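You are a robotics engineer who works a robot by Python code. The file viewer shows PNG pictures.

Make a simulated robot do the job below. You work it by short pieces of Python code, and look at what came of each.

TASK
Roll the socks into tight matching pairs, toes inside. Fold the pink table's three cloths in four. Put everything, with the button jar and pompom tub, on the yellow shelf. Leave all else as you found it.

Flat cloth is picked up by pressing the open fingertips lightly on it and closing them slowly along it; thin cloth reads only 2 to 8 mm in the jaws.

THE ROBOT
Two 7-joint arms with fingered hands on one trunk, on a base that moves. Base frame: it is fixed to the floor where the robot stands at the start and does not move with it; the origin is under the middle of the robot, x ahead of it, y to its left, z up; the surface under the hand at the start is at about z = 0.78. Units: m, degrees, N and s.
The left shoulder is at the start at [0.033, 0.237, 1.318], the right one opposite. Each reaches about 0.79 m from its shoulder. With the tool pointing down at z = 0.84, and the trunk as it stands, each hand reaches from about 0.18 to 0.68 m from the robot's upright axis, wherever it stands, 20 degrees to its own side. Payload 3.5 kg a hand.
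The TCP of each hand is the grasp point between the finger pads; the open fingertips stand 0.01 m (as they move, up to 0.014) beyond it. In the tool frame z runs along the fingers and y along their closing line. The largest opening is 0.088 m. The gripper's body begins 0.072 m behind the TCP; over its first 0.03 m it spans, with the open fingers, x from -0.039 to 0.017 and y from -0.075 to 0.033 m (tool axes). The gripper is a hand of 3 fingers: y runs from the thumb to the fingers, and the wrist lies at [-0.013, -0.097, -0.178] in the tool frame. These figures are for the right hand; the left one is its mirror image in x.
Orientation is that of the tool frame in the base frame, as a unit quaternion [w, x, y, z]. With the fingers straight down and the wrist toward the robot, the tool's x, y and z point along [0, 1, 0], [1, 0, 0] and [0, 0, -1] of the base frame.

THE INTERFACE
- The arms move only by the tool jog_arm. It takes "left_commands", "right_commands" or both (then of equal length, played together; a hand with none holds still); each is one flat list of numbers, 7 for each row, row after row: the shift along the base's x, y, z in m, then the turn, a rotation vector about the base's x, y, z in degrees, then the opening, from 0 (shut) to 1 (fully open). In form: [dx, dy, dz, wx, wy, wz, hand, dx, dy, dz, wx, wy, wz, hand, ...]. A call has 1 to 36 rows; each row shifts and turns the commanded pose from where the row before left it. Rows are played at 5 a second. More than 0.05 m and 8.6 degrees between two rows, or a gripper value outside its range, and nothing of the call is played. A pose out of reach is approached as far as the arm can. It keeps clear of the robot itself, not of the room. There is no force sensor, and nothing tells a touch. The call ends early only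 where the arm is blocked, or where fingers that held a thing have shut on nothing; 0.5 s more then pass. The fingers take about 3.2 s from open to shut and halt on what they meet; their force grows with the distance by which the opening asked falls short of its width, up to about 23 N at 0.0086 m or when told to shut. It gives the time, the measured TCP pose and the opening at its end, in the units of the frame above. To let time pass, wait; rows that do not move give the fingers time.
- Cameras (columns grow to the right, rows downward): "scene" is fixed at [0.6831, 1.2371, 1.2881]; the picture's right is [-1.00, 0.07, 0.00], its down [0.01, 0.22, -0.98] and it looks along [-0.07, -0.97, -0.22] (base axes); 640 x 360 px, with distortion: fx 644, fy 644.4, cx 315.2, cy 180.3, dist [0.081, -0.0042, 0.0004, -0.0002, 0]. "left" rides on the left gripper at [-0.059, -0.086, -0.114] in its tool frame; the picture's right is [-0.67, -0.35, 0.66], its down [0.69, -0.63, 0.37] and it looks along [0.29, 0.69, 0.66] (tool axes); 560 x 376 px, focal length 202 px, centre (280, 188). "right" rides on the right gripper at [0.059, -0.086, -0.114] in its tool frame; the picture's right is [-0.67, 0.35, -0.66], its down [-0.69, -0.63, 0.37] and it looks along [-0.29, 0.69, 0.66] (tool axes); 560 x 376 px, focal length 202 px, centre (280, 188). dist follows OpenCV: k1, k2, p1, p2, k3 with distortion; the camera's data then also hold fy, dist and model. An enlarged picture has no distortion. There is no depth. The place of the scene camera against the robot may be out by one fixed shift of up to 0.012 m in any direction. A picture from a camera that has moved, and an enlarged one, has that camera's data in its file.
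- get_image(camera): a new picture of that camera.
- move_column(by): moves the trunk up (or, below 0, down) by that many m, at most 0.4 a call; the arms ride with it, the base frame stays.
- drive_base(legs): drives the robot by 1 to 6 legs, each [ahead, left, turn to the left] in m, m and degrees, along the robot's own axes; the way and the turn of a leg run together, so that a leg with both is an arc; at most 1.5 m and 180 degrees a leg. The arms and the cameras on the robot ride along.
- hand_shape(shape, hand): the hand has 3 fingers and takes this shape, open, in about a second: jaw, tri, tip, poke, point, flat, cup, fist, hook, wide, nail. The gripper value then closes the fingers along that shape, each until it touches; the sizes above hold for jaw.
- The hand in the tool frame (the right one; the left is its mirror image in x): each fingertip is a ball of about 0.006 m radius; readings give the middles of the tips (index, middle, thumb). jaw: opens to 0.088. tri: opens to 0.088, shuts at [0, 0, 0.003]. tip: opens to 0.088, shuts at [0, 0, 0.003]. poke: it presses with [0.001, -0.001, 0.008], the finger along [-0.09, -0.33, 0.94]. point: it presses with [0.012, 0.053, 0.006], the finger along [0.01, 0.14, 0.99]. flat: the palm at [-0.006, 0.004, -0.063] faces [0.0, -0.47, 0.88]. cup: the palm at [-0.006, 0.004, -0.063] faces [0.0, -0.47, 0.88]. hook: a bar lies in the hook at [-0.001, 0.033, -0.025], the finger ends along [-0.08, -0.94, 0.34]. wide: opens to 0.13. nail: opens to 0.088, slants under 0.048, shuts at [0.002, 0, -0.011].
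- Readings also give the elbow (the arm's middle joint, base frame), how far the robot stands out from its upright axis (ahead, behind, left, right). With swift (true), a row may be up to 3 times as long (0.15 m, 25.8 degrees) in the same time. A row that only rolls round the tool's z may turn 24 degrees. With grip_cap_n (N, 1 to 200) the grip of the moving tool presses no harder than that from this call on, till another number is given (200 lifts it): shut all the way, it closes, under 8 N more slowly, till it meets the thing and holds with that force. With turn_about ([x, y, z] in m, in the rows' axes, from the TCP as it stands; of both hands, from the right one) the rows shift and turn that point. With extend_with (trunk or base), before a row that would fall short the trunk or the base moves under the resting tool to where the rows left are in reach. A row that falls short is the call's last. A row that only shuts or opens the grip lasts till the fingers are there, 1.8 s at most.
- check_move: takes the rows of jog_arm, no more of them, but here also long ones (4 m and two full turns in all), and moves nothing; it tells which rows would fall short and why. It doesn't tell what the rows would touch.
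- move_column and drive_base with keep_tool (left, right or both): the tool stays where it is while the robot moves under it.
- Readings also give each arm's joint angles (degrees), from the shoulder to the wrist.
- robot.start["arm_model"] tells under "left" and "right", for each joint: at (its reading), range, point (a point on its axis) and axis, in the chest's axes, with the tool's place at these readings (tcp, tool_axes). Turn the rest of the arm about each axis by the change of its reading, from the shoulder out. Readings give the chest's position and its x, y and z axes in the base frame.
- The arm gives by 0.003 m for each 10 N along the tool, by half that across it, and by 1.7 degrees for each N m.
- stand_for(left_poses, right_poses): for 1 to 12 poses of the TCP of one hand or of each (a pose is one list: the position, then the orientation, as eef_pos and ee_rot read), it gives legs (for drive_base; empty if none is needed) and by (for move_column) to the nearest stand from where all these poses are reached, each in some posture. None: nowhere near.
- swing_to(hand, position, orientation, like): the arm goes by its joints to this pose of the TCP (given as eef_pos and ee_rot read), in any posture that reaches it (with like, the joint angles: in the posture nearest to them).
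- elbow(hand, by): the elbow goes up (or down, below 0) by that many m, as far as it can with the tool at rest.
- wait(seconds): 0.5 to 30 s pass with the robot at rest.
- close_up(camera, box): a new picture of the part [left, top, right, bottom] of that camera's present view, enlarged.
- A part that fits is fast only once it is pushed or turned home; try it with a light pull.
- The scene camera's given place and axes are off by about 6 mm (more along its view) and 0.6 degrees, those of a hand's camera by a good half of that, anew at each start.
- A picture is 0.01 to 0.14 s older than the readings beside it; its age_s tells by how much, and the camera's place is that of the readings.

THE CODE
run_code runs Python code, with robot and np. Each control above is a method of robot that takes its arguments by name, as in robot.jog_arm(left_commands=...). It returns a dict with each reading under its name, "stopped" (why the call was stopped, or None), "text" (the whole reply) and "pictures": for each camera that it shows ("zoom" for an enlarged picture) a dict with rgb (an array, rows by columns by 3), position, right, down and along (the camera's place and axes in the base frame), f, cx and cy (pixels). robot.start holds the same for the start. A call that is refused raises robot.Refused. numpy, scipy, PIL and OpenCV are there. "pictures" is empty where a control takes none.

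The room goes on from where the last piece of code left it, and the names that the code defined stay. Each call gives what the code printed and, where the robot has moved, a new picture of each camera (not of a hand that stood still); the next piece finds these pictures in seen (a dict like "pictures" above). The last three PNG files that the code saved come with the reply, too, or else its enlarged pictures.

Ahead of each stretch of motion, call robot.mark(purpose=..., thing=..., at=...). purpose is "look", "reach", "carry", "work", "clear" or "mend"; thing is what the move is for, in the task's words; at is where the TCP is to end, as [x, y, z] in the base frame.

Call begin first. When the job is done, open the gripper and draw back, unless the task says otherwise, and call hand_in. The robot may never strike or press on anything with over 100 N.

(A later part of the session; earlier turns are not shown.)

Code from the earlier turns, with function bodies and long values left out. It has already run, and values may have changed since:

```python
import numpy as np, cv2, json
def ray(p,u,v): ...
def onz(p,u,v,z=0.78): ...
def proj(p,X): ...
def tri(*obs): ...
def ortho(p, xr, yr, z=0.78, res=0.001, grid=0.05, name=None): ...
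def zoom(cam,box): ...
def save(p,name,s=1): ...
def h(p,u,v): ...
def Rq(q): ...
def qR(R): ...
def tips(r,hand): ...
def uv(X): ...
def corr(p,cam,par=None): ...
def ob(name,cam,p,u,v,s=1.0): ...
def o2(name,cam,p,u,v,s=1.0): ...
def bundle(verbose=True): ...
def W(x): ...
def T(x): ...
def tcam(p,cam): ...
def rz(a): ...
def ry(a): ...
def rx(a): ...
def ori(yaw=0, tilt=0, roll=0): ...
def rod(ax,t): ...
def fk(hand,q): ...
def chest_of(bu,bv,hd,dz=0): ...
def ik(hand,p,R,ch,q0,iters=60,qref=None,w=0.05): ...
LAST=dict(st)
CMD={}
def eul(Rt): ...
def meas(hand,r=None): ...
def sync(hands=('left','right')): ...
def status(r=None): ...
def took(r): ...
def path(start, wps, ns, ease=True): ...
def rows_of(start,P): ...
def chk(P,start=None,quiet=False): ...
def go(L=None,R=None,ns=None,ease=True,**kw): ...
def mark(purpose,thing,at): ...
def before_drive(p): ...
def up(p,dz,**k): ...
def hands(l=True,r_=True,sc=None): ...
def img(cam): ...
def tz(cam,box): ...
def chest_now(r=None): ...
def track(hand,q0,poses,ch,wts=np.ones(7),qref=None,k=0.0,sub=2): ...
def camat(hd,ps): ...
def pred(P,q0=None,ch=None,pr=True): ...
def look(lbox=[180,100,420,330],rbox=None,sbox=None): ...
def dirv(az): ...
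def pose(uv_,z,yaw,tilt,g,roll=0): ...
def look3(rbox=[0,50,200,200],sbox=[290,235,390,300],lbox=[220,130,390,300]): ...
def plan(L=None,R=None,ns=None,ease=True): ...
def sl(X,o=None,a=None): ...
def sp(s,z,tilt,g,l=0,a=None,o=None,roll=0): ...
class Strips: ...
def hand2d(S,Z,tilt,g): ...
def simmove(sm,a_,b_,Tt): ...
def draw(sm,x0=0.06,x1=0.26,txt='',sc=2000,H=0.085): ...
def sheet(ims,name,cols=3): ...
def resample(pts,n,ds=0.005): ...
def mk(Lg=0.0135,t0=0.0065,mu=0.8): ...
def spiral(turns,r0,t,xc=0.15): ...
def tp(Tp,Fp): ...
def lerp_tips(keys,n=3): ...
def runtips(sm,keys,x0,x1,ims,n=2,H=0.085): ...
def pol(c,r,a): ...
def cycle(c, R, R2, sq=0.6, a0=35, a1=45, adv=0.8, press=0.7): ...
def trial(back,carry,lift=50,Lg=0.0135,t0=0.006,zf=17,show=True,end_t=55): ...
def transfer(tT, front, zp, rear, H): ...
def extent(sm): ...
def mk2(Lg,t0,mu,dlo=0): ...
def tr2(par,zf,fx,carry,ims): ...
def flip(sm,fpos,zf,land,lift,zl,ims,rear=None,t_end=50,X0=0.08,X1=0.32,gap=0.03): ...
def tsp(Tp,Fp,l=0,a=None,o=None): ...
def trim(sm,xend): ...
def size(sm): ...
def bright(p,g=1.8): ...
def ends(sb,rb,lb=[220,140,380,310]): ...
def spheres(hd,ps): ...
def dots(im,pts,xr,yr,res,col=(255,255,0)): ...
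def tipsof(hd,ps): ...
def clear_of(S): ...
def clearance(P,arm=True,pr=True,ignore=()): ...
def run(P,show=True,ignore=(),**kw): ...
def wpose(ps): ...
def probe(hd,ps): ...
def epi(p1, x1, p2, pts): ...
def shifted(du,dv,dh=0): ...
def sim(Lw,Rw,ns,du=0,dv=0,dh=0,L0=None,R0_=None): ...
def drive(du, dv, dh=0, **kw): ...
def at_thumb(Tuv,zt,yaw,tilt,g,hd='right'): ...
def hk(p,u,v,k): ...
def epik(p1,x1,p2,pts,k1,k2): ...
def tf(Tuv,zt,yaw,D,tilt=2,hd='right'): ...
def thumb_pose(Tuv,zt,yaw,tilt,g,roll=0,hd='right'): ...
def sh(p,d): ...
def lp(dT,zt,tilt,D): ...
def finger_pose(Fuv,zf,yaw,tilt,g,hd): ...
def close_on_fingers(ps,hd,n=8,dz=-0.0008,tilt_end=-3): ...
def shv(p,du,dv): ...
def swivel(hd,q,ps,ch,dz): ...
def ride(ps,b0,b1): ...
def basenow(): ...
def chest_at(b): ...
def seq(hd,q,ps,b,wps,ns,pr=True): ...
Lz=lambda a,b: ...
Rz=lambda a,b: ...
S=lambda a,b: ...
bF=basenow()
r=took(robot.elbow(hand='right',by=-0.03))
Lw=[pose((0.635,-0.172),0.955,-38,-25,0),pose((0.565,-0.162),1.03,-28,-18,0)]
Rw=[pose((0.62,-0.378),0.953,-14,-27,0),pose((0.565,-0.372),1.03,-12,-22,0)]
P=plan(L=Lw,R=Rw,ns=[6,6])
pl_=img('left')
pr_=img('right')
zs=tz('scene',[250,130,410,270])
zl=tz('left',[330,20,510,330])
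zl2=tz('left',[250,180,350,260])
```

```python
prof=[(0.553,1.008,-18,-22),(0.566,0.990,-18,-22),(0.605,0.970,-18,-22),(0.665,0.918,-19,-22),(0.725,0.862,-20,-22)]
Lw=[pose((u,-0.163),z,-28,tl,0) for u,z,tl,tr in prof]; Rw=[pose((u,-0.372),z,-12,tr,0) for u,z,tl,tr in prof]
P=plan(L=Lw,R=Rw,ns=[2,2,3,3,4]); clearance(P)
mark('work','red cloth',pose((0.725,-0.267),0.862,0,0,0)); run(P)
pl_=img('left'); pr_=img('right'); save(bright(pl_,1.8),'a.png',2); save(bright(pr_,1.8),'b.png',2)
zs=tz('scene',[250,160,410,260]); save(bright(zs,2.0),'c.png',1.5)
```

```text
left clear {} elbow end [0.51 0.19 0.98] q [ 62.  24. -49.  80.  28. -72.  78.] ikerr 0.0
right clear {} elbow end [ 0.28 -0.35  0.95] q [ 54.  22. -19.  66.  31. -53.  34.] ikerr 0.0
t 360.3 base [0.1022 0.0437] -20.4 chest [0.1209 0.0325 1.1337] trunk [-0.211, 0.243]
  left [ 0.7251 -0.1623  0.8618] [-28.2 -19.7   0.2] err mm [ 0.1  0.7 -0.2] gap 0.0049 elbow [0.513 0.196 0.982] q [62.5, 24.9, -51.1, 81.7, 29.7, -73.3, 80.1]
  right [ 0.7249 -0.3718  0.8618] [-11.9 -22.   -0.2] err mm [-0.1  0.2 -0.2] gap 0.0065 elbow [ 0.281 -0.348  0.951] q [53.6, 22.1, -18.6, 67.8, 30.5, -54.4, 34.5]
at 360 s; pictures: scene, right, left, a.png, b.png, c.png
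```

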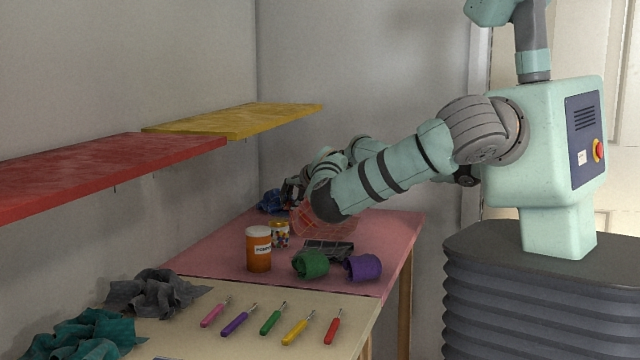

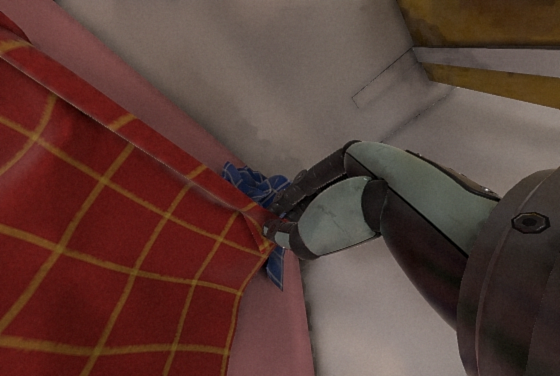

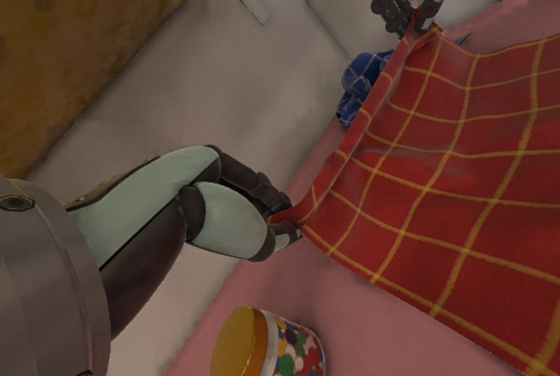

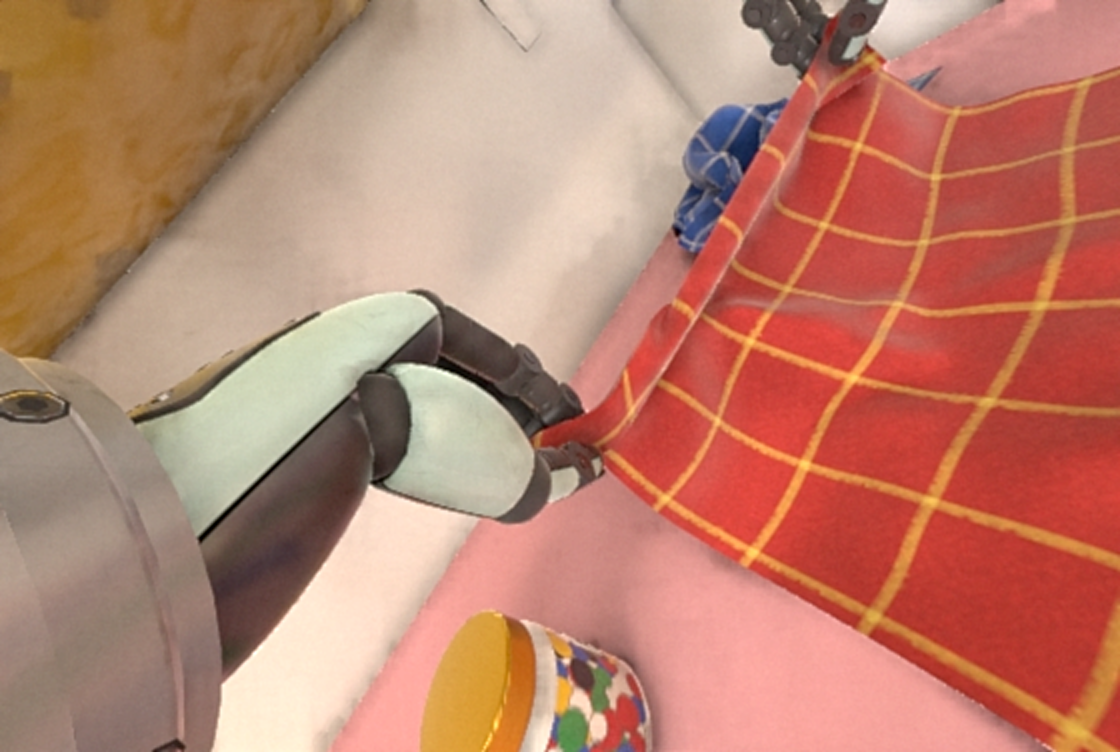

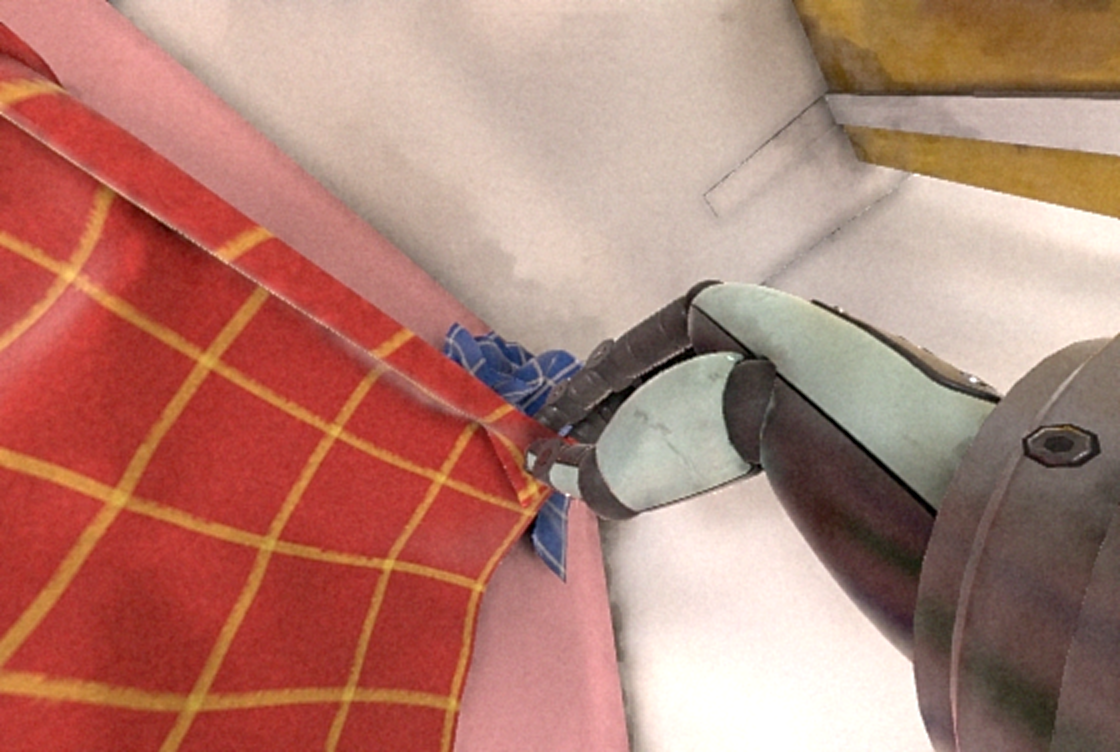

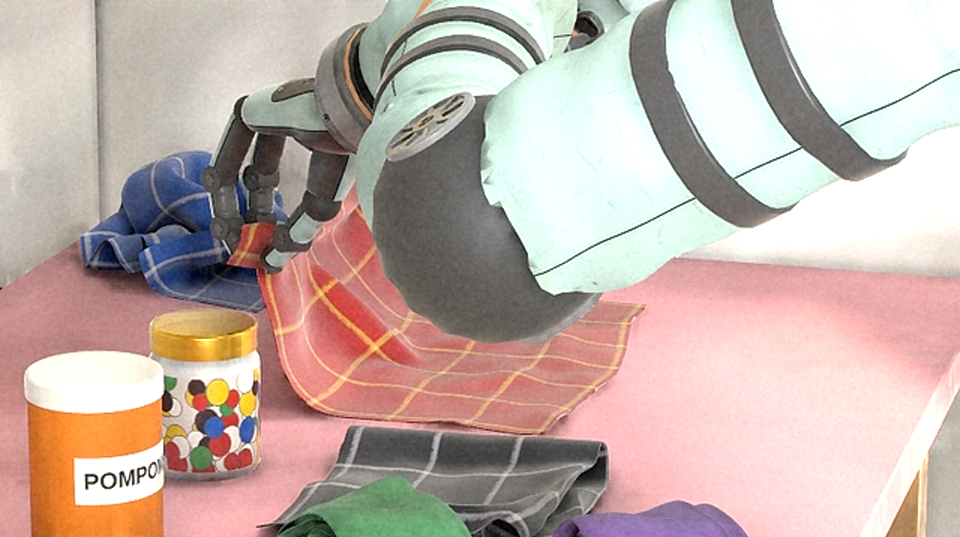

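```python
print('scene',onz(*hk(zs,545,433,1.5),0.783).round(4),onz(*hk(zs,645,304,1.5),0.783).round(4))
print('left cam line3',[onz(*h(pl_,*q),0.784).round(3) for q in [(870,620),(930,503),(987,402),(1040,305),(1068,220),(1072,148),(1083,85)]])
print('left cam line4',[onz(*h(pl_,*q),0.784).round(3) for q in [(1078,738)]])
print('right cam',[onz(*h(pr_,*q),0.784).round(3) for q in [(455,700),(347,695),(195,702),(480,587),(388,565),(268,545),(122,497)]])
```

```text
scene [ 0.5851 -0.1642  0.783 ] [ 0.5884 -0.4046  0.783 ]
left cam line3 [array([ 0.664, -0.167,  0.784]), array([ 0.663, -0.207,  0.784]), array([ 0.66 , -0.245,  0.784]), array([ 0.658, -0.284,  0.784]), array([ 0.66 , -0.321,  0.784]), array([ 0.668, -0.36 ,  0.784]), array([ 0.673, -0.398,  0.784])]
left cam line4 [array([ 0.625, -0.167,  0.784])]
right cam [array([ 0.673, -0.401,  0.784]), array([ 0.668, -0.36 ,  0.784]), array([ 0.66 , -0.322,  0.784]), array([ 0.716, -0.407,  0.784]), array([ 0.709, -0.361,  0.784]), array([ 0.7  , -0.319,  0.784]), array([ 0.698, -0.28 ,  0.784])]
at 360 s; pictures: none, as the robot has not moved
```

```python
Lw=[pose((0.685,-0.169),0.86,-27,-12,0),pose((0.645,-0.174),0.843,-25,-2,0),pose((0.623,-0.176),0.82,-24,6,0)]
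Rw=[pose((0.689,-0.378),0.86,-10,-13,0),pose((0.652,-0.383),0.843,-7,-2,0),pose((0.631,-0.385),0.82,-5,6,0)]
P=plan(L=Lw,R=Rw,ns=[3,3,3]); clearance(P)
mark('work','red cloth',pose((0.63,-0.28),0.80,0,0,0)); run(P)
pl_=img('left'); pr_=img('right'); save(bright(pl_,1.8),'a.png',2); save(bright(pr_,1.8),'b.png',2)
zs=tz('scene',[260,180,380,255]); save(bright(zs,2.0),'c.png',1.5)
```

```text
left clear {} elbow end [0.49 0.14 0.97] q [  62.   13.  -47.   78.   54. -102.   87.] ikerr 0.0
right clear {} elbow end [ 0.27 -0.37  0.96] q [ 53.  28. -17.  70.  60. -88.  31.] ikerr 0.0
t 363.2 base [0.1022 0.0437] -20.4 chest [0.1207 0.032  1.1331] trunk [-0.211, 0.243]
  left [ 0.6228 -0.1759  0.8206] [-24.2   5.9  -0. ] err mm [-0.2  0.1  0.6] gap 0.0049 elbow [0.489 0.147 0.966] q [62.3, 14.0, -47.0, 79.7, 54.6, -102.4, 87.5]
  right [ 0.6305 -0.385   0.8204] [-5.2  6.1 -0.1] err mm [-0.5  0.   0.4] gap 0.0065 elbow [ 0.267 -0.374  0.956] q [52.5, 27.5, -16.9, 70.9, 60.3, -89.0, 31.8]
at 363 s; pictures: scene, right, left, a.png, b.png, c.png
```

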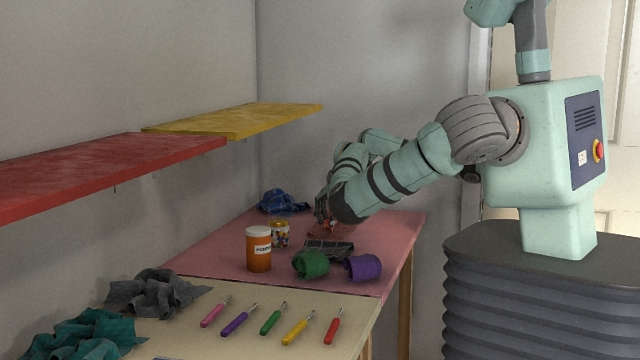

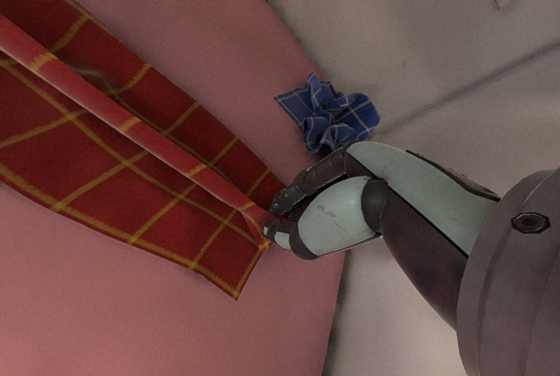

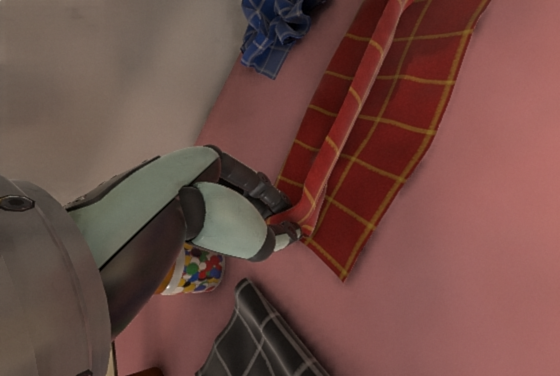

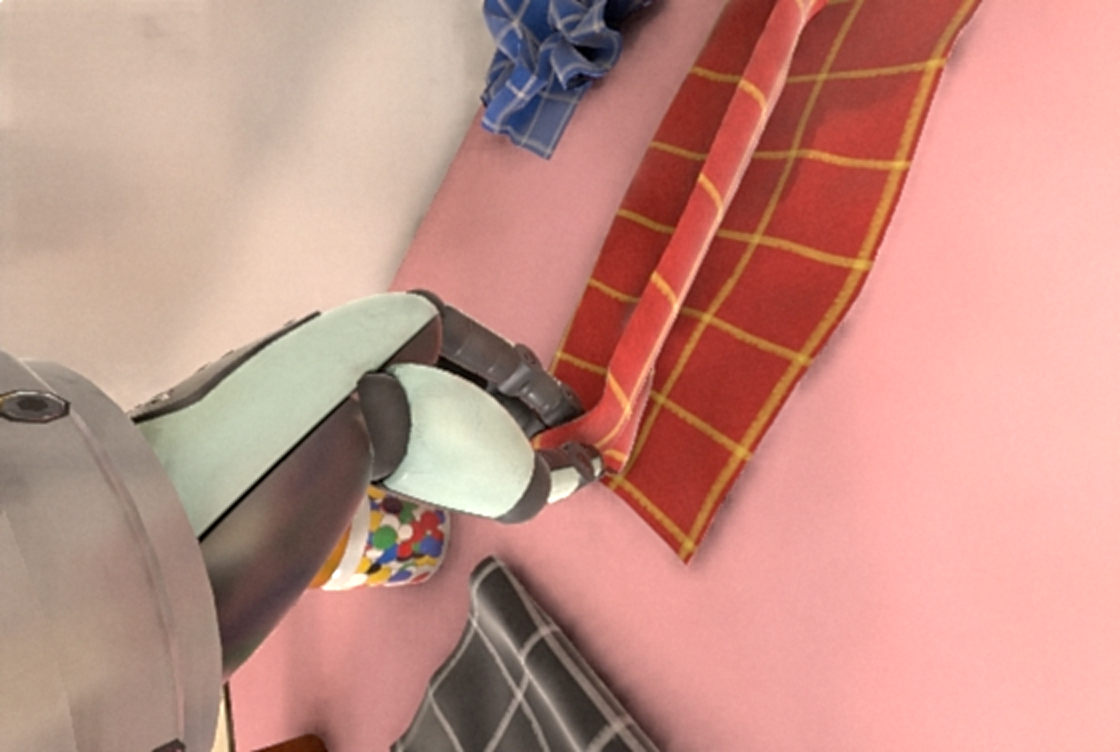

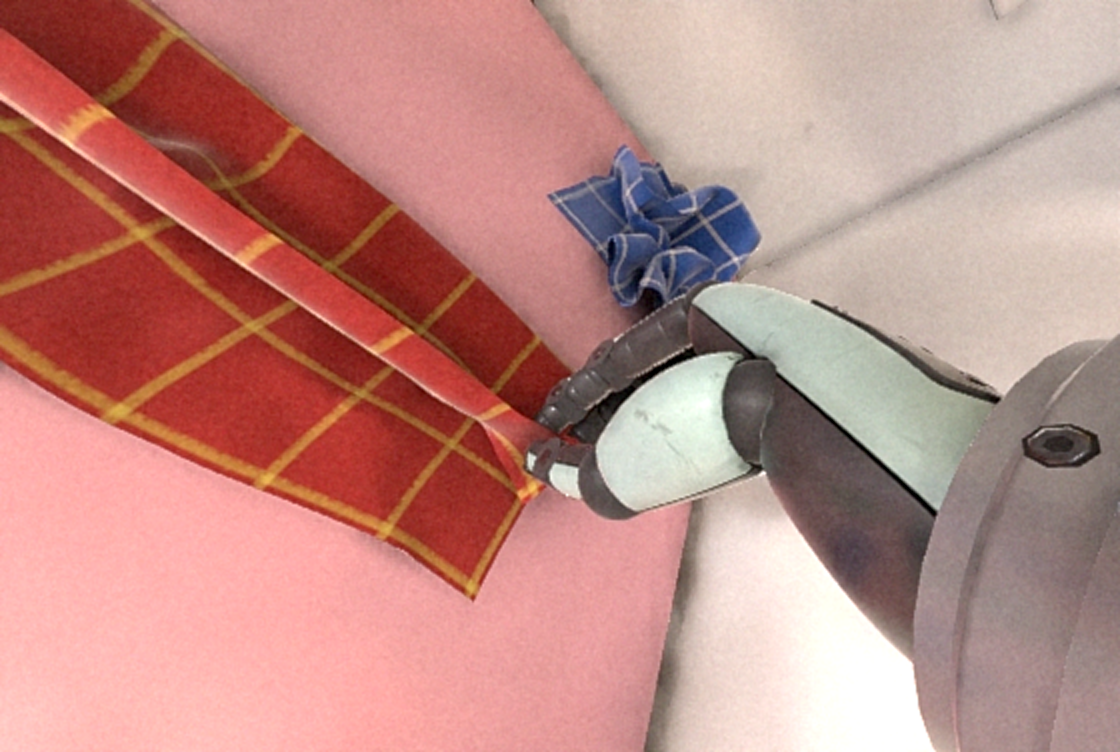

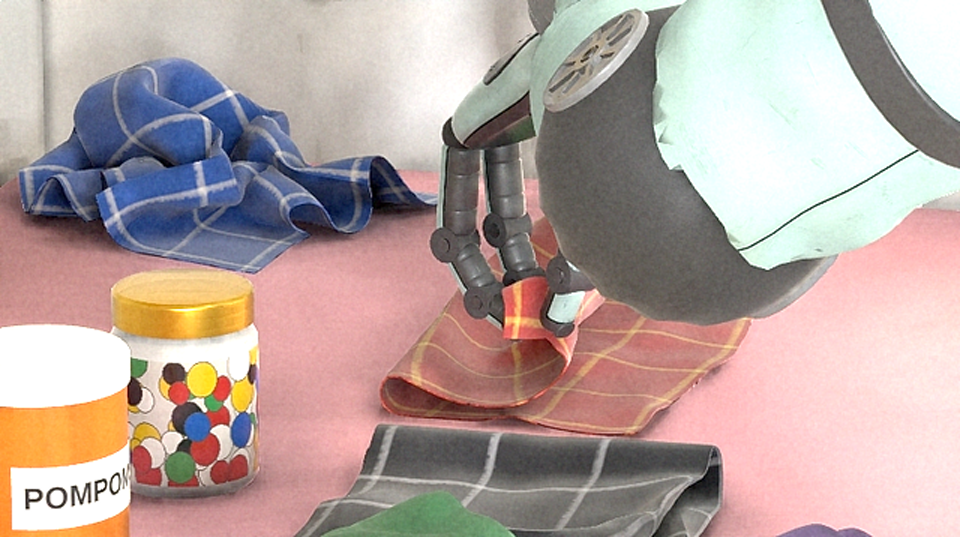

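```python
a=ortho(pl_,(0.56,0.74),(-0.43,-0.13),z=0.785,res=0.0003,grid=0.02); b=ortho(pr_,(0.56,0.74),(-0.43,-0.13),z=0.785,res=0.0003,grid=0.02)
save(bright(a,2.0),'a.png'); save(bright(b,2.0),'b.png')
zs=tz('scene',[300,200,350,245]); save(bright(zs,2.0),'c.png',1.5)
```

```text
at 363 s; pictures: a.png, b.png, c.png
```

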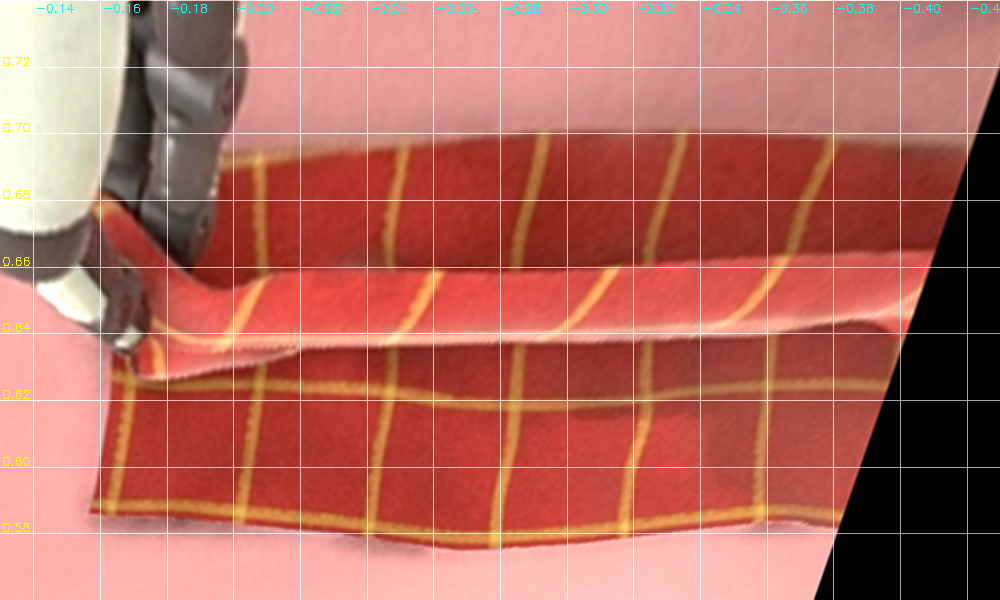

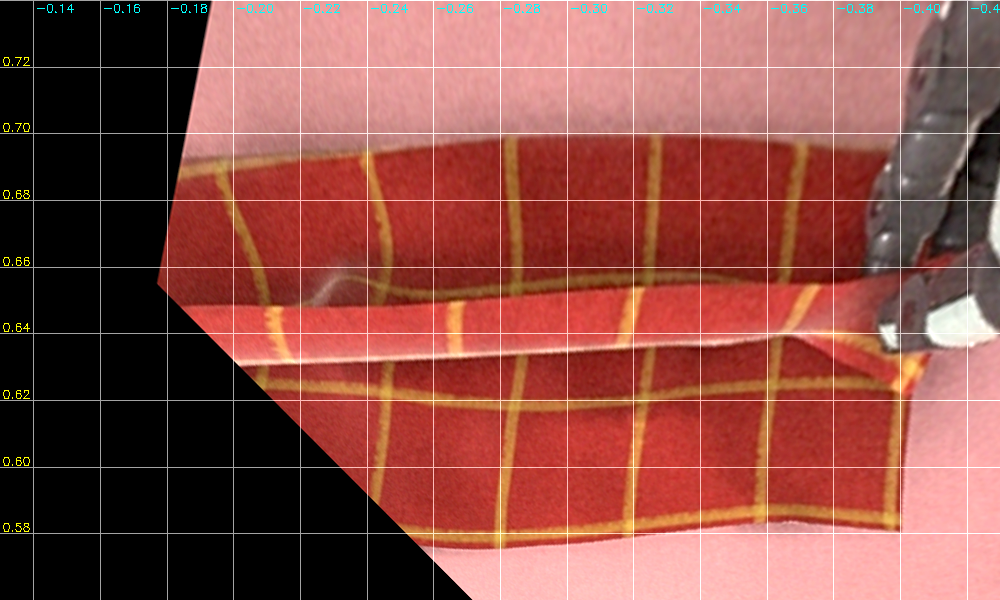

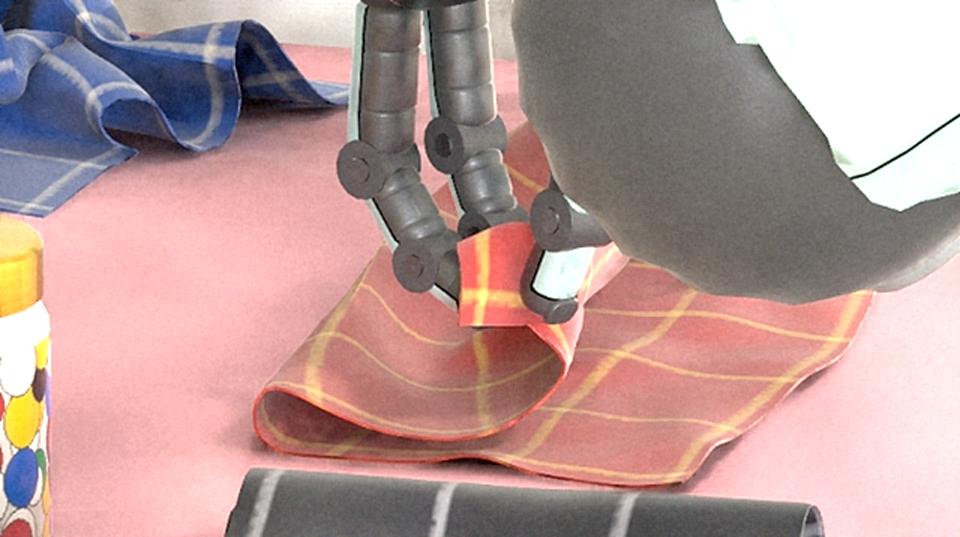

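```python
Lw=[pose((0.645,-0.175),0.838,-22,6,0),pose((0.66,-0.175),0.843,-20,6,0),pose((0.649,-0.175),0.82,-18,6,0),pose((0.637,-0.175),0.802,-17,5,0)]
Rw=[pose((0.647,-0.384),0.838,-5,6,0),pose((0.659,-0.384),0.843,-5,6,0),pose((0.648,-0.384),0.82,-5,6,0),pose((0.636,-0.384),0.802,-5,5,0)]
P=plan(L=Lw,R=Rw,ns=[2,2,2,3]); clearance(P)
mark('work','red cloth',pose((0.637,-0.28),0.80,0,0,0)); run(P)
pl_=img('left'); pr_=img('right')
a=ortho(pl_,(0.56,0.74),(-0.43,-0.13),z=0.786,res=0.0003,grid=0.02); b=ortho(pr_,(0.56,0.74),(-0.43,-0.13),z=0.786,res=0.0003,grid=0.02)
save(bright(a,2.0),'a.png'); save(bright(b,2.0),'b.png')
zs=tz('scene',[295,200,350,245]); save(bright(zs,2.0),'c.png',1.5)
```

```text
left clear {} elbow end [0.49 0.14 0.96] q [  63.   12.  -48.   73.   50. -100.   92.] ikerr 0.0
right clear {} elbow end [ 0.27 -0.37  0.95] q [ 52.  26. -18.  67.  58. -83.  28.] ikerr 0.0
t 365.2 base [0.1022 0.0437] -20.4 chest [0.1206 0.0318 1.1329] trunk [-0.211, 0.243]
  left [ 0.6365 -0.1747  0.8021] [-16.9   5.2  -0.1] err mm [-0.5  0.3  0.1] gap 0.0049 elbow [0.487 0.14  0.965] q [62.6, 12.5, -48.2, 74.5, 50.8, -100.7, 93.0]
  right [ 0.6354 -0.3848  0.8017] [-5.2  5.  -0.2] err mm [-0.6 -0.8 -0.3] gap 0.0065 elbow [ 0.267 -0.369  0.951] q [51.9, 26.6, -17.8, 68.5, 57.5, -83.7, 29.3]
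at 365 s; pictures: scene, right, left, a.png, b.png, c.png
```

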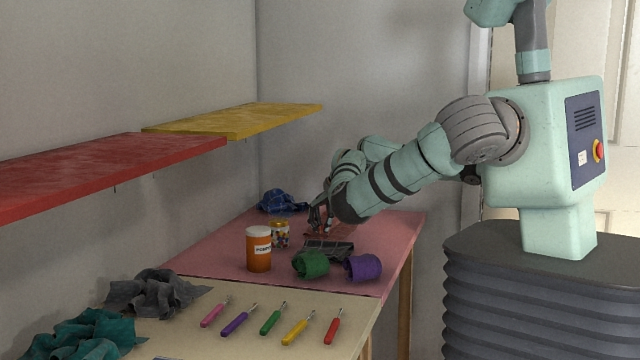

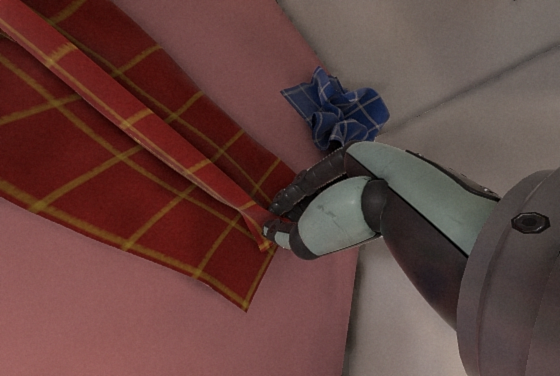

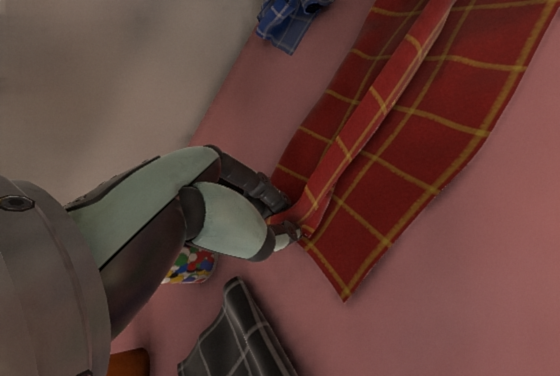

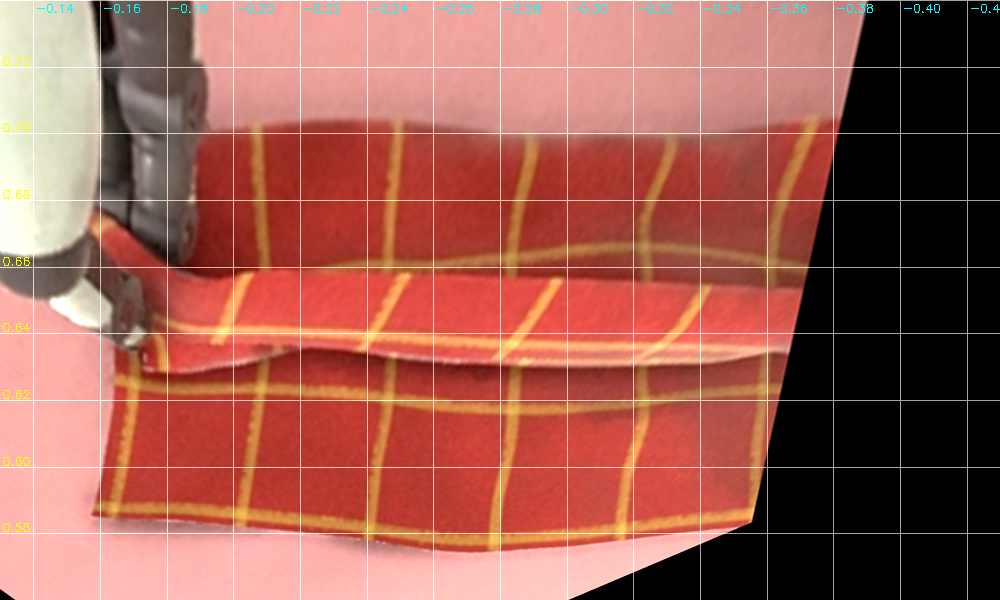

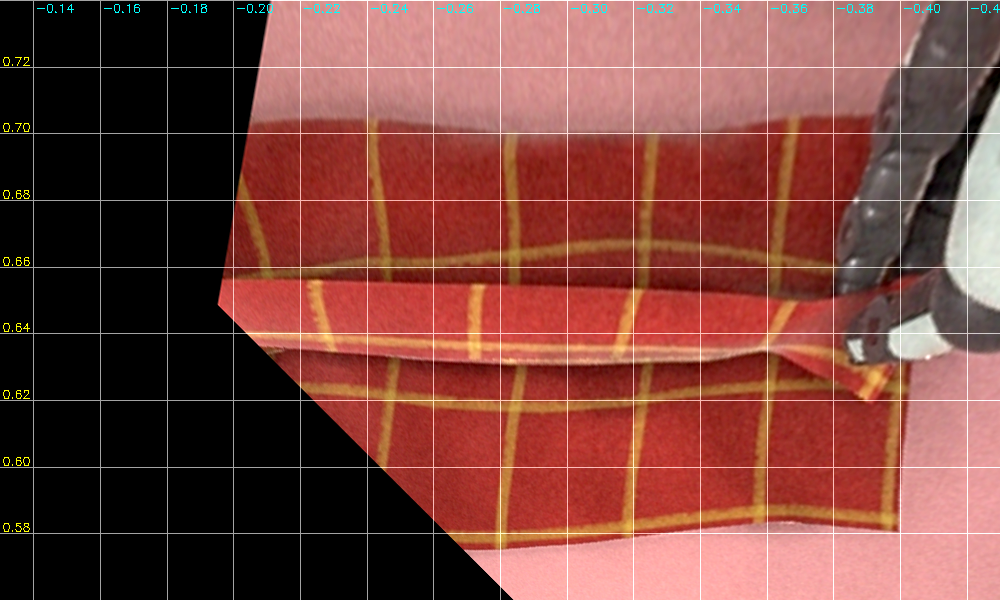

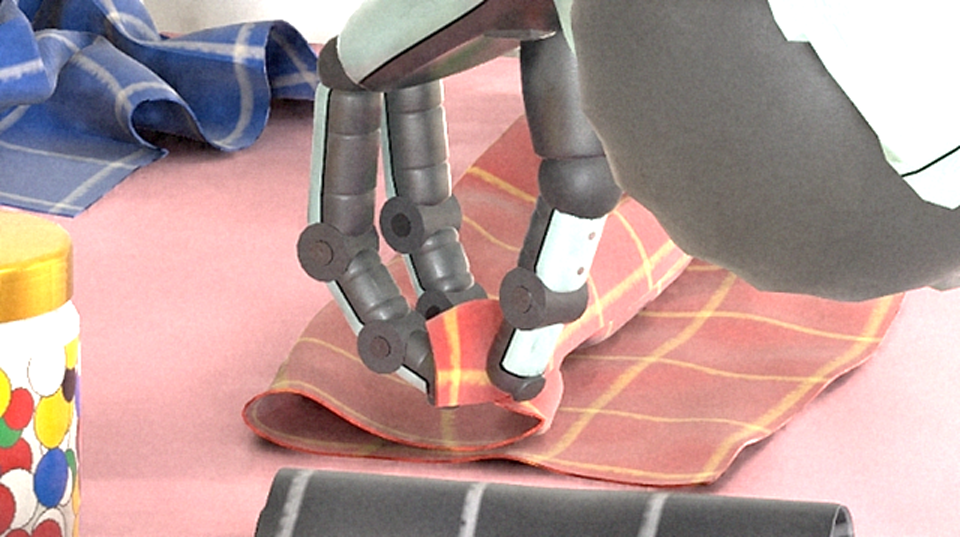

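```python
def release(hd,d,dzf,gs,tilt_end):
    c=CMD[hd].copy(); c[6]=gs[0]; f=tipsof(hd,c)[:2].mean(0); n=len(gs); out=[]
    for i,g in enumerate(gs):
        a=i/(n-1); out.append(finger_pose(f[:2]+np.array(d)*a**1.5,f[2]+dzf*a,c[3],c[4]+(tilt_end-c[4])*a,g,hd))
    return np.array(out)
gs=[0.08,0.17,0.26,0.35,0.42,0.45,0.45]
P={'left':release('left',(-0.022,0.006),-0.002,gs,8),'right':release('right',(-0.022,0.0),-0.002,gs,8)}; print(P['left'][-1].round(3),P['right'][-1].round(3)); clearance(P)
mark('clear','red cloth',P['left'][-1]); run(P)
pl_=img('left'); pr_=img('right'); save(bright(pl_,1.8),'a.png',2); save(bright(pr_,1.8),'b.png',2)
zs=tz('scene',[295,200,360,245]); save(bright(zs,2.0),'c.png',1.5)
```

```text
[  0.6    -0.164   0.803 -17.      8.      0.      0.45 ] [ 0.598 -0.383  0.803 -5.     8.     0.     0.45 ]
left clear {'black': (0.032, 6)} elbow end [0.48 0.15 0.95] q [  59.   12.  -48.   82.   54. -109.   98.] ikerr 0.0
right clear {} elbow end [ 0.24 -0.38  0.94] q [ 47.  29. -17.  77.  62. -91.  34.] ikerr 0.0
t 367.2 base [0.1022 0.0437] -20.4 chest [0.1204 0.032  1.133 ] trunk [-0.211, 0.243]
  left [ 0.6002 -0.1638  0.8032] [-16.9   7.5   0. ] err mm [0.4 0.5 0.5] gap 0.0375 elbow [0.477 0.15  0.948] q [58.5, 12.4, -47.0, 82.8, 54.1, -110.1, 98.4]
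  right [ 0.5978 -0.3833  0.8034] [-5.3  8.1 -0. ] err mm [-0.3 -0.7  0.7] gap 0.0375 elbow [ 0.242 -0.38   0.939] q [47.0, 29.1, -16.7, 77.8, 61.9, -92.4, 34.7]
at 367 s; pictures: scene, right, left, a.png, b.png, c.png
```

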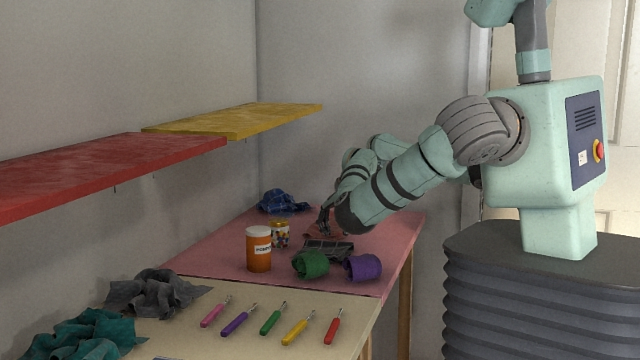

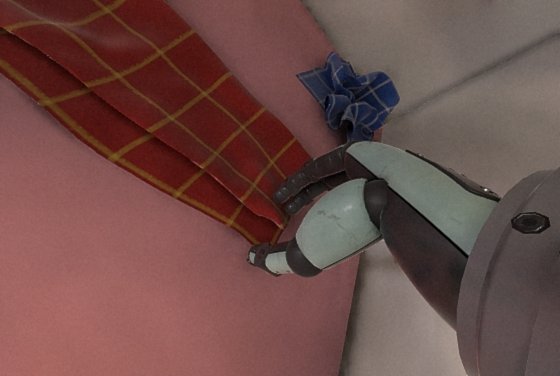

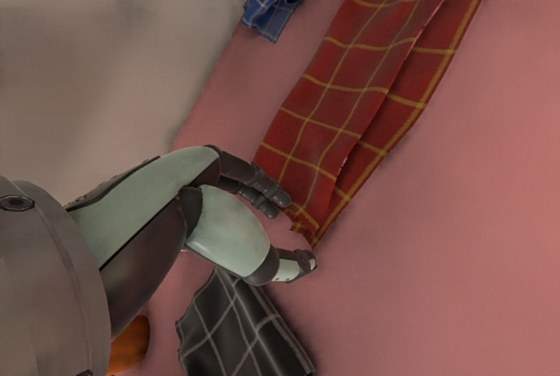

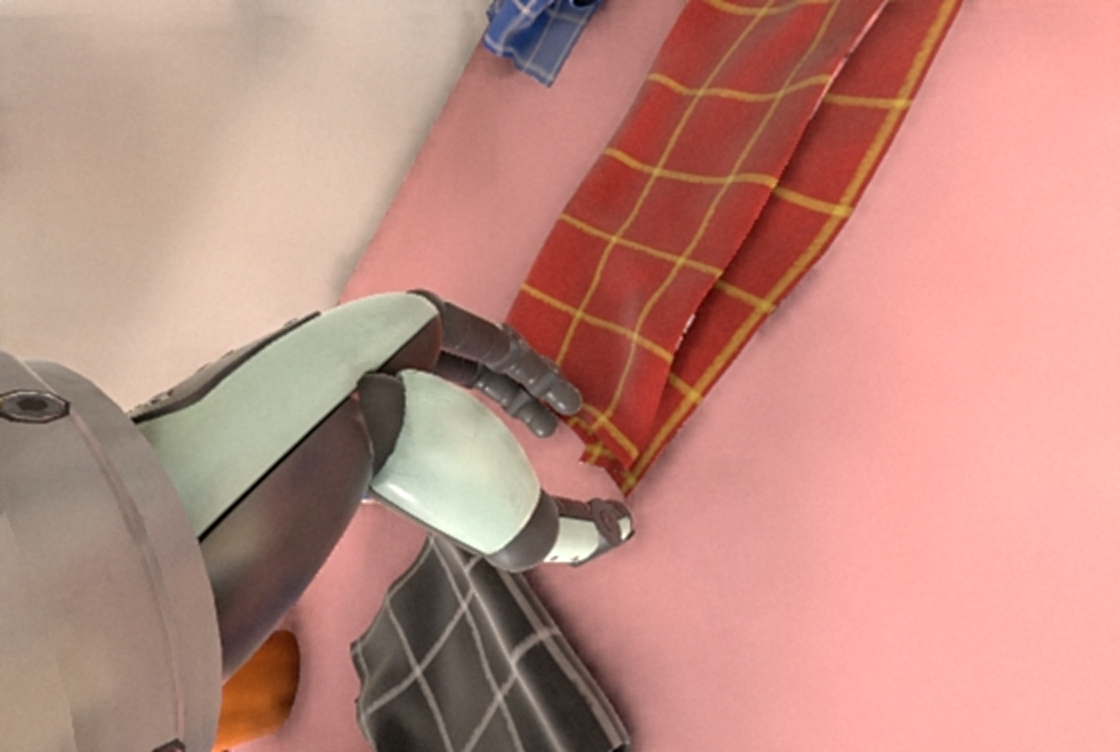

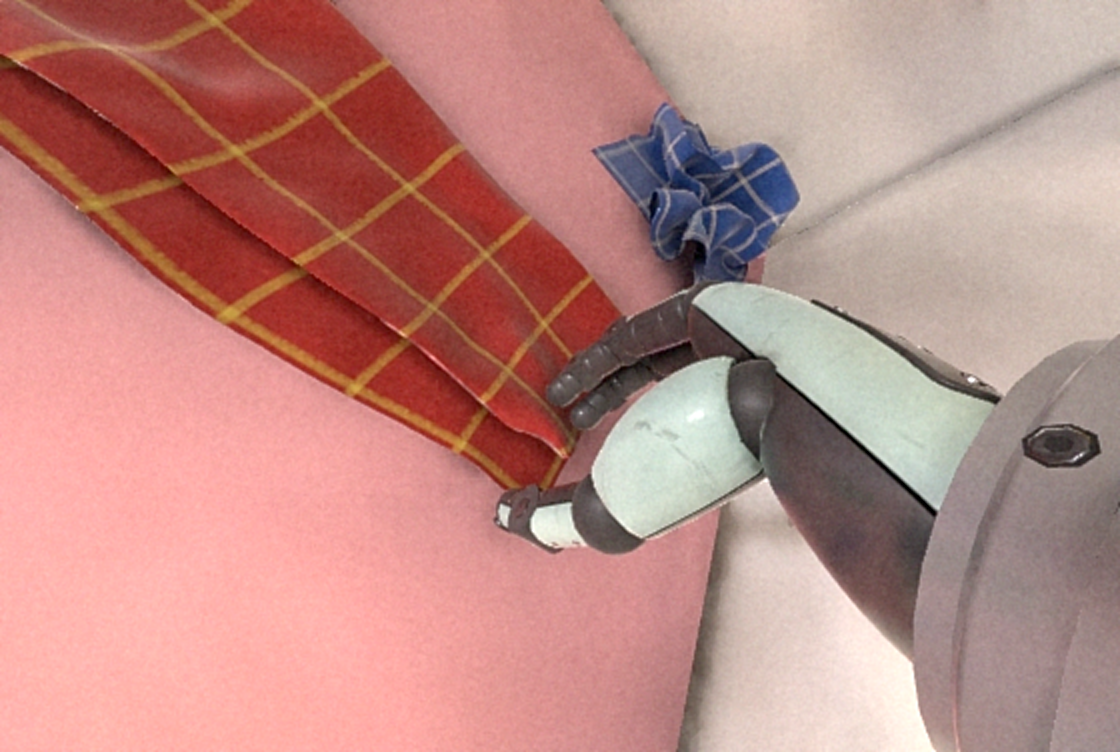

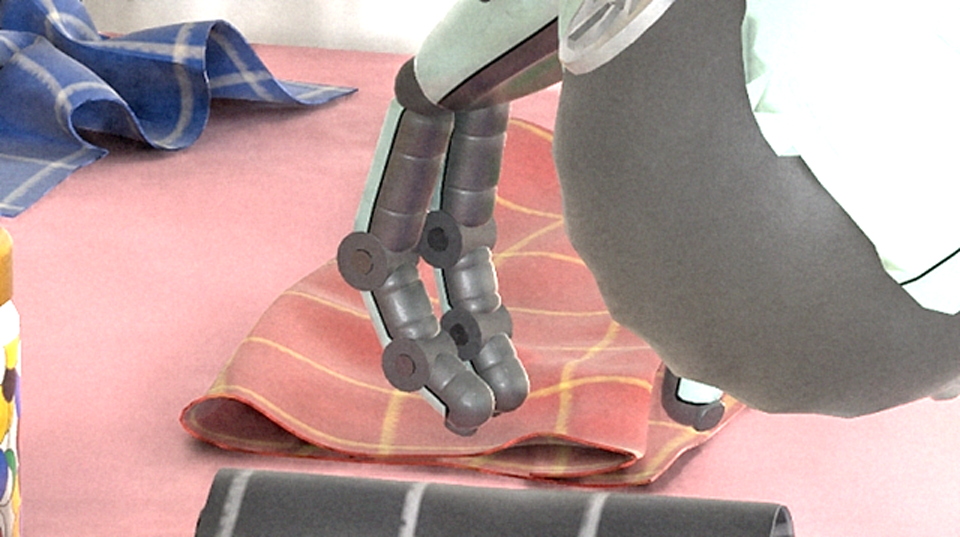

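```python
zl=tz('left',[270,150,370,260]); save(bright(zl,2.2),'a.png',2)
zr=tz('right',[200,160,320,260]); save(bright(zr,2.2),'b.png',2)
zs=tz('scene',[315,222,345,242]); save(bright(zs,1.8),'c.png',1.5)
```

```text
at 367 s; pictures: a.png, b.png, c.png
```

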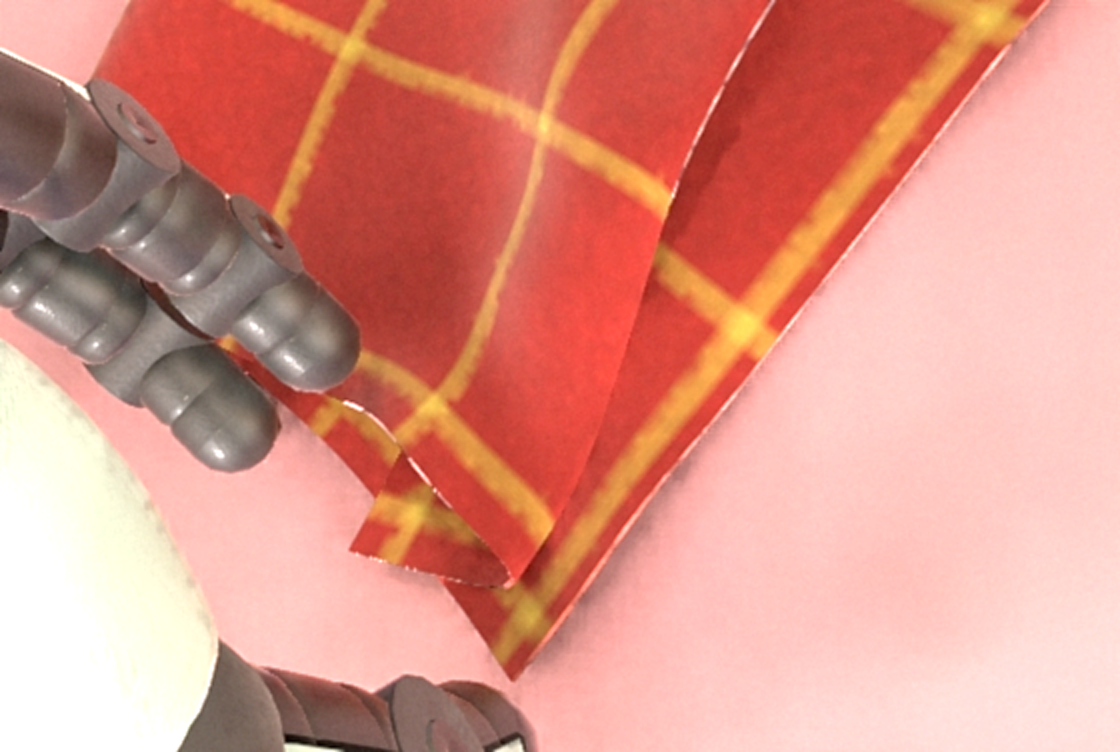

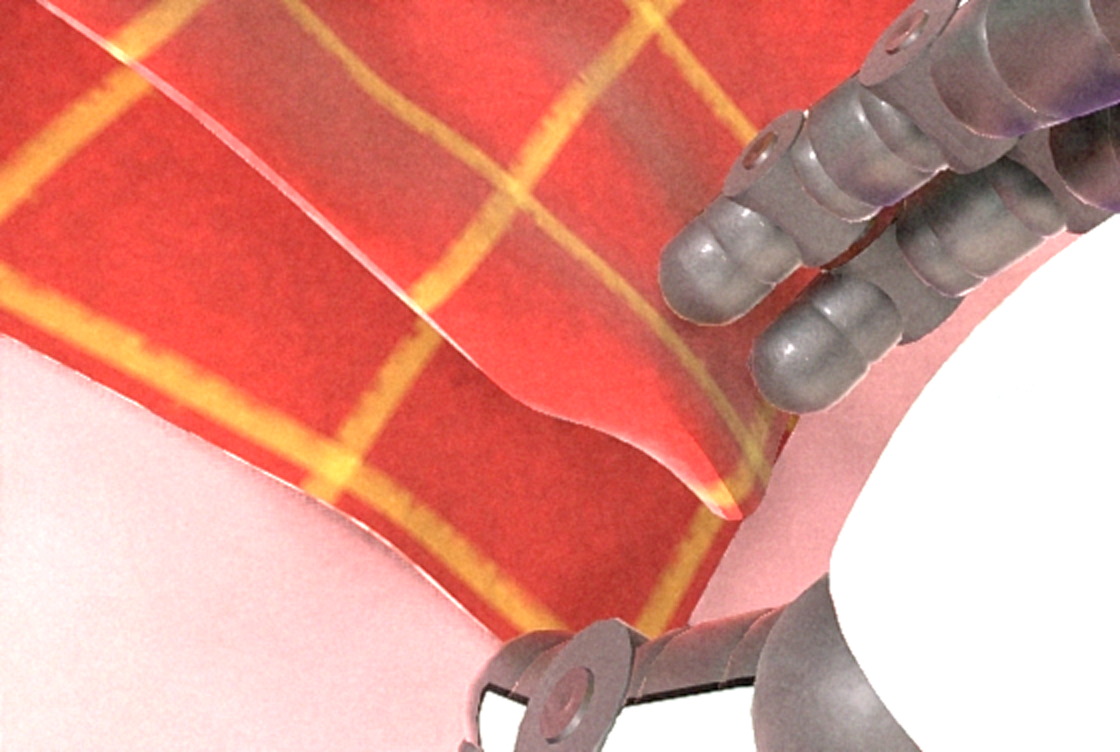

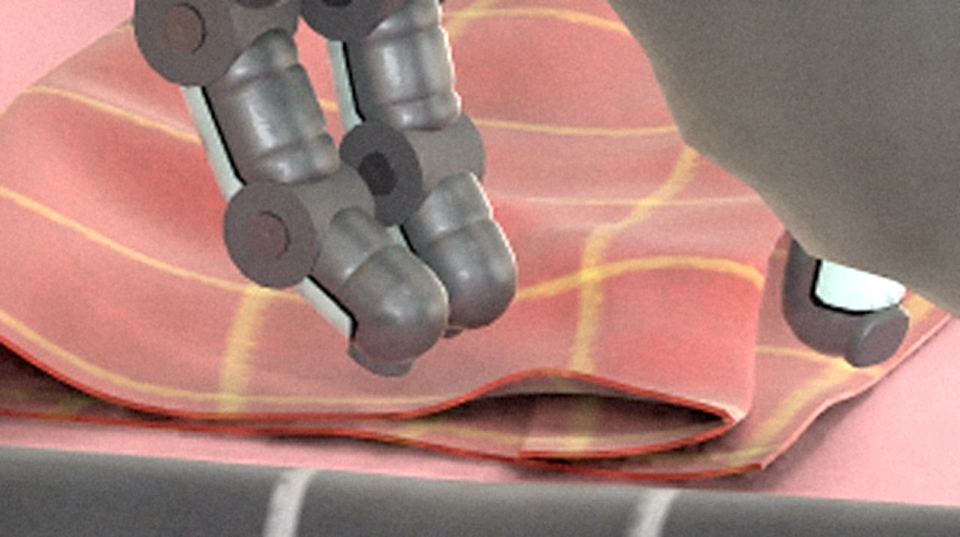

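```python
Lz=lambda a,b:hk(zl,a,b,2); S=lambda a,b:hk(zs,a,b,1.5)
for n,a,b in [('hem corner',(352,550),(520,455)),('crease end',(512,585),(738,420)),('bottom corner',(515,680),(763,467)),('pocket top',(350,403),(540,372)),('line1 hem',(430,405),(583,352)),('crease t46',(668,200),(760,275)),('l1 t46',(543,125),(592,275))]:
    print(n,tri(Lz(*a),S(*b)))
for a,b in [((830,78),(300,262)),((778,182),(178,175)),((720,275),(15,58))]: print(tri(h(pl_,*a),h(pr_,*b)))
for a,b in [((778,95),(338,237)),((730,178),(235,152)),((680,260),(110,48)),((700,92),(410,188)),((655,170),(320,105))]: print('l',tri(h(pl_,*a),h(pr_,*b)))
```

```text
hem corner (array([ 0.6108, -0.1556,  0.7854]), [0.0001, 0.0001])
crease end (array([ 0.5892, -0.1657,  0.7883]), [0.0003, 0.0003])
bottom corner (array([ 0.5843, -0.1574,  0.7859]), [0.0002, 0.0002])
pocket top (array([ 0.6147, -0.1711,  0.7916]), [0.0028, 0.0028])
line1 hem (array([ 0.609 , -0.1763,  0.7909]), [0.0001, 0.0001])
crease t46 (array([ 0.5973, -0.2095,  0.791 ]), [0.0001, 0.0001])
l1 t46 (array([ 0.6171, -0.2106,  0.7892]), [0.0002, 0.0002])
(array([ 0.5855, -0.2916,  0.8227]), [0.0011, 0.0011])
(array([ 0.5847, -0.2633,  0.8197]), [0.002, 0.002])
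(array([ 0.5838, -0.2339,  0.8198]), [0.0015, 0.0015])
l (array([ 0.6006, -0.2911,  0.8179]), [0.001, 0.001])
l (array([ 0.5998, -0.2635,  0.8182]), [0.0016, 0.0016])
l (array([ 0.6   , -0.2352,  0.8179]), [0.0018, 0.0018])
l (array([ 0.6301, -0.293 ,  0.8179]), [0.0014, 0.0014])
l (array([ 0.6295, -0.2628,  0.8181]), [0.0016, 0.0016])
at 367 s; pictures: none, as the robot has not moved
```

```python
gL=thumb_pose((0.648,-0.180),0.787,-90,-1.5,0.365,0,'left'); gL[2]=0.7905; print(gL.round(4))
Lw=[pose((0.61,-0.168),0.828,-32,5,0.42),pose((0.635,-0.19),0.835,-68,0,0.38),up(gL,0.024)]
Rw=[pose((0.60,-0.387),0.825,-6,4,0.42),pose((0.605,-0.40),0.85,-10,-3,0.38),pose((0.61,-0.41),0.865,-12,-8,0.365)]
P=plan(L=Lw,R=Rw,ns=[3,5,4]); clearance(P)
mark('reach','red cloth',gL); run(P)
pl_=img('left'); pr_=img('right'); save(bright(pl_,1.8),'a.png',2)
a=ortho(pl_,(0.56,0.74),(-0.43,-0.13),z=0.786,res=0.0003,grid=0.02); a=dots(bright(a,2.0),tipsof('left',gL),(0.56,0.74),(-0.43,-0.13),0.0003); save(a,'b.png')
b=ortho(pr_,(0.56,0.74),(-0.43,-0.13),z=0.786,res=0.0003,grid=0.02); save(bright(b,2.0),'c.png')
```

```text
[  0.648   -0.202    0.7905 -90.      -1.5      0.       0.365 ]
left clear {'black': (0.032, 0)} elbow end [0.51 0.14 1.  ] q [ 68.  16. -45.  57.  89. -69. -13.] ikerr 0.0
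right clear {} elbow end [ 0.22 -0.39  0.93] q [ 43.  32. -12.  89.  52. -83.  39.] ikerr 0.0
t 370.0 base [0.1022 0.0437] -20.4 chest [0.1205 0.032  1.1339] trunk [-0.211, 0.243]
  left [ 0.6479 -0.2016  0.8144] [-89.9  -1.7  -0.3] err mm [-0.1  0.4 -0.1] gap 0.0327 elbow [0.508 0.148 0.996] q [67.4, 16.8, -44.1, 57.9, 89.1, -69.3, -12.7]
  right [ 0.6101 -0.4104  0.865 ] [-12.   -7.9  -0.2] err mm [ 0.1 -0.4 -0. ] gap 0.0324 elbow [ 0.216 -0.394  0.934] q [42.6, 32.2, -12.0, 90.0, 52.3, -83.8, 39.4]
at 370 s; pictures: scene, right, left, a.png, b.png, c.png
```

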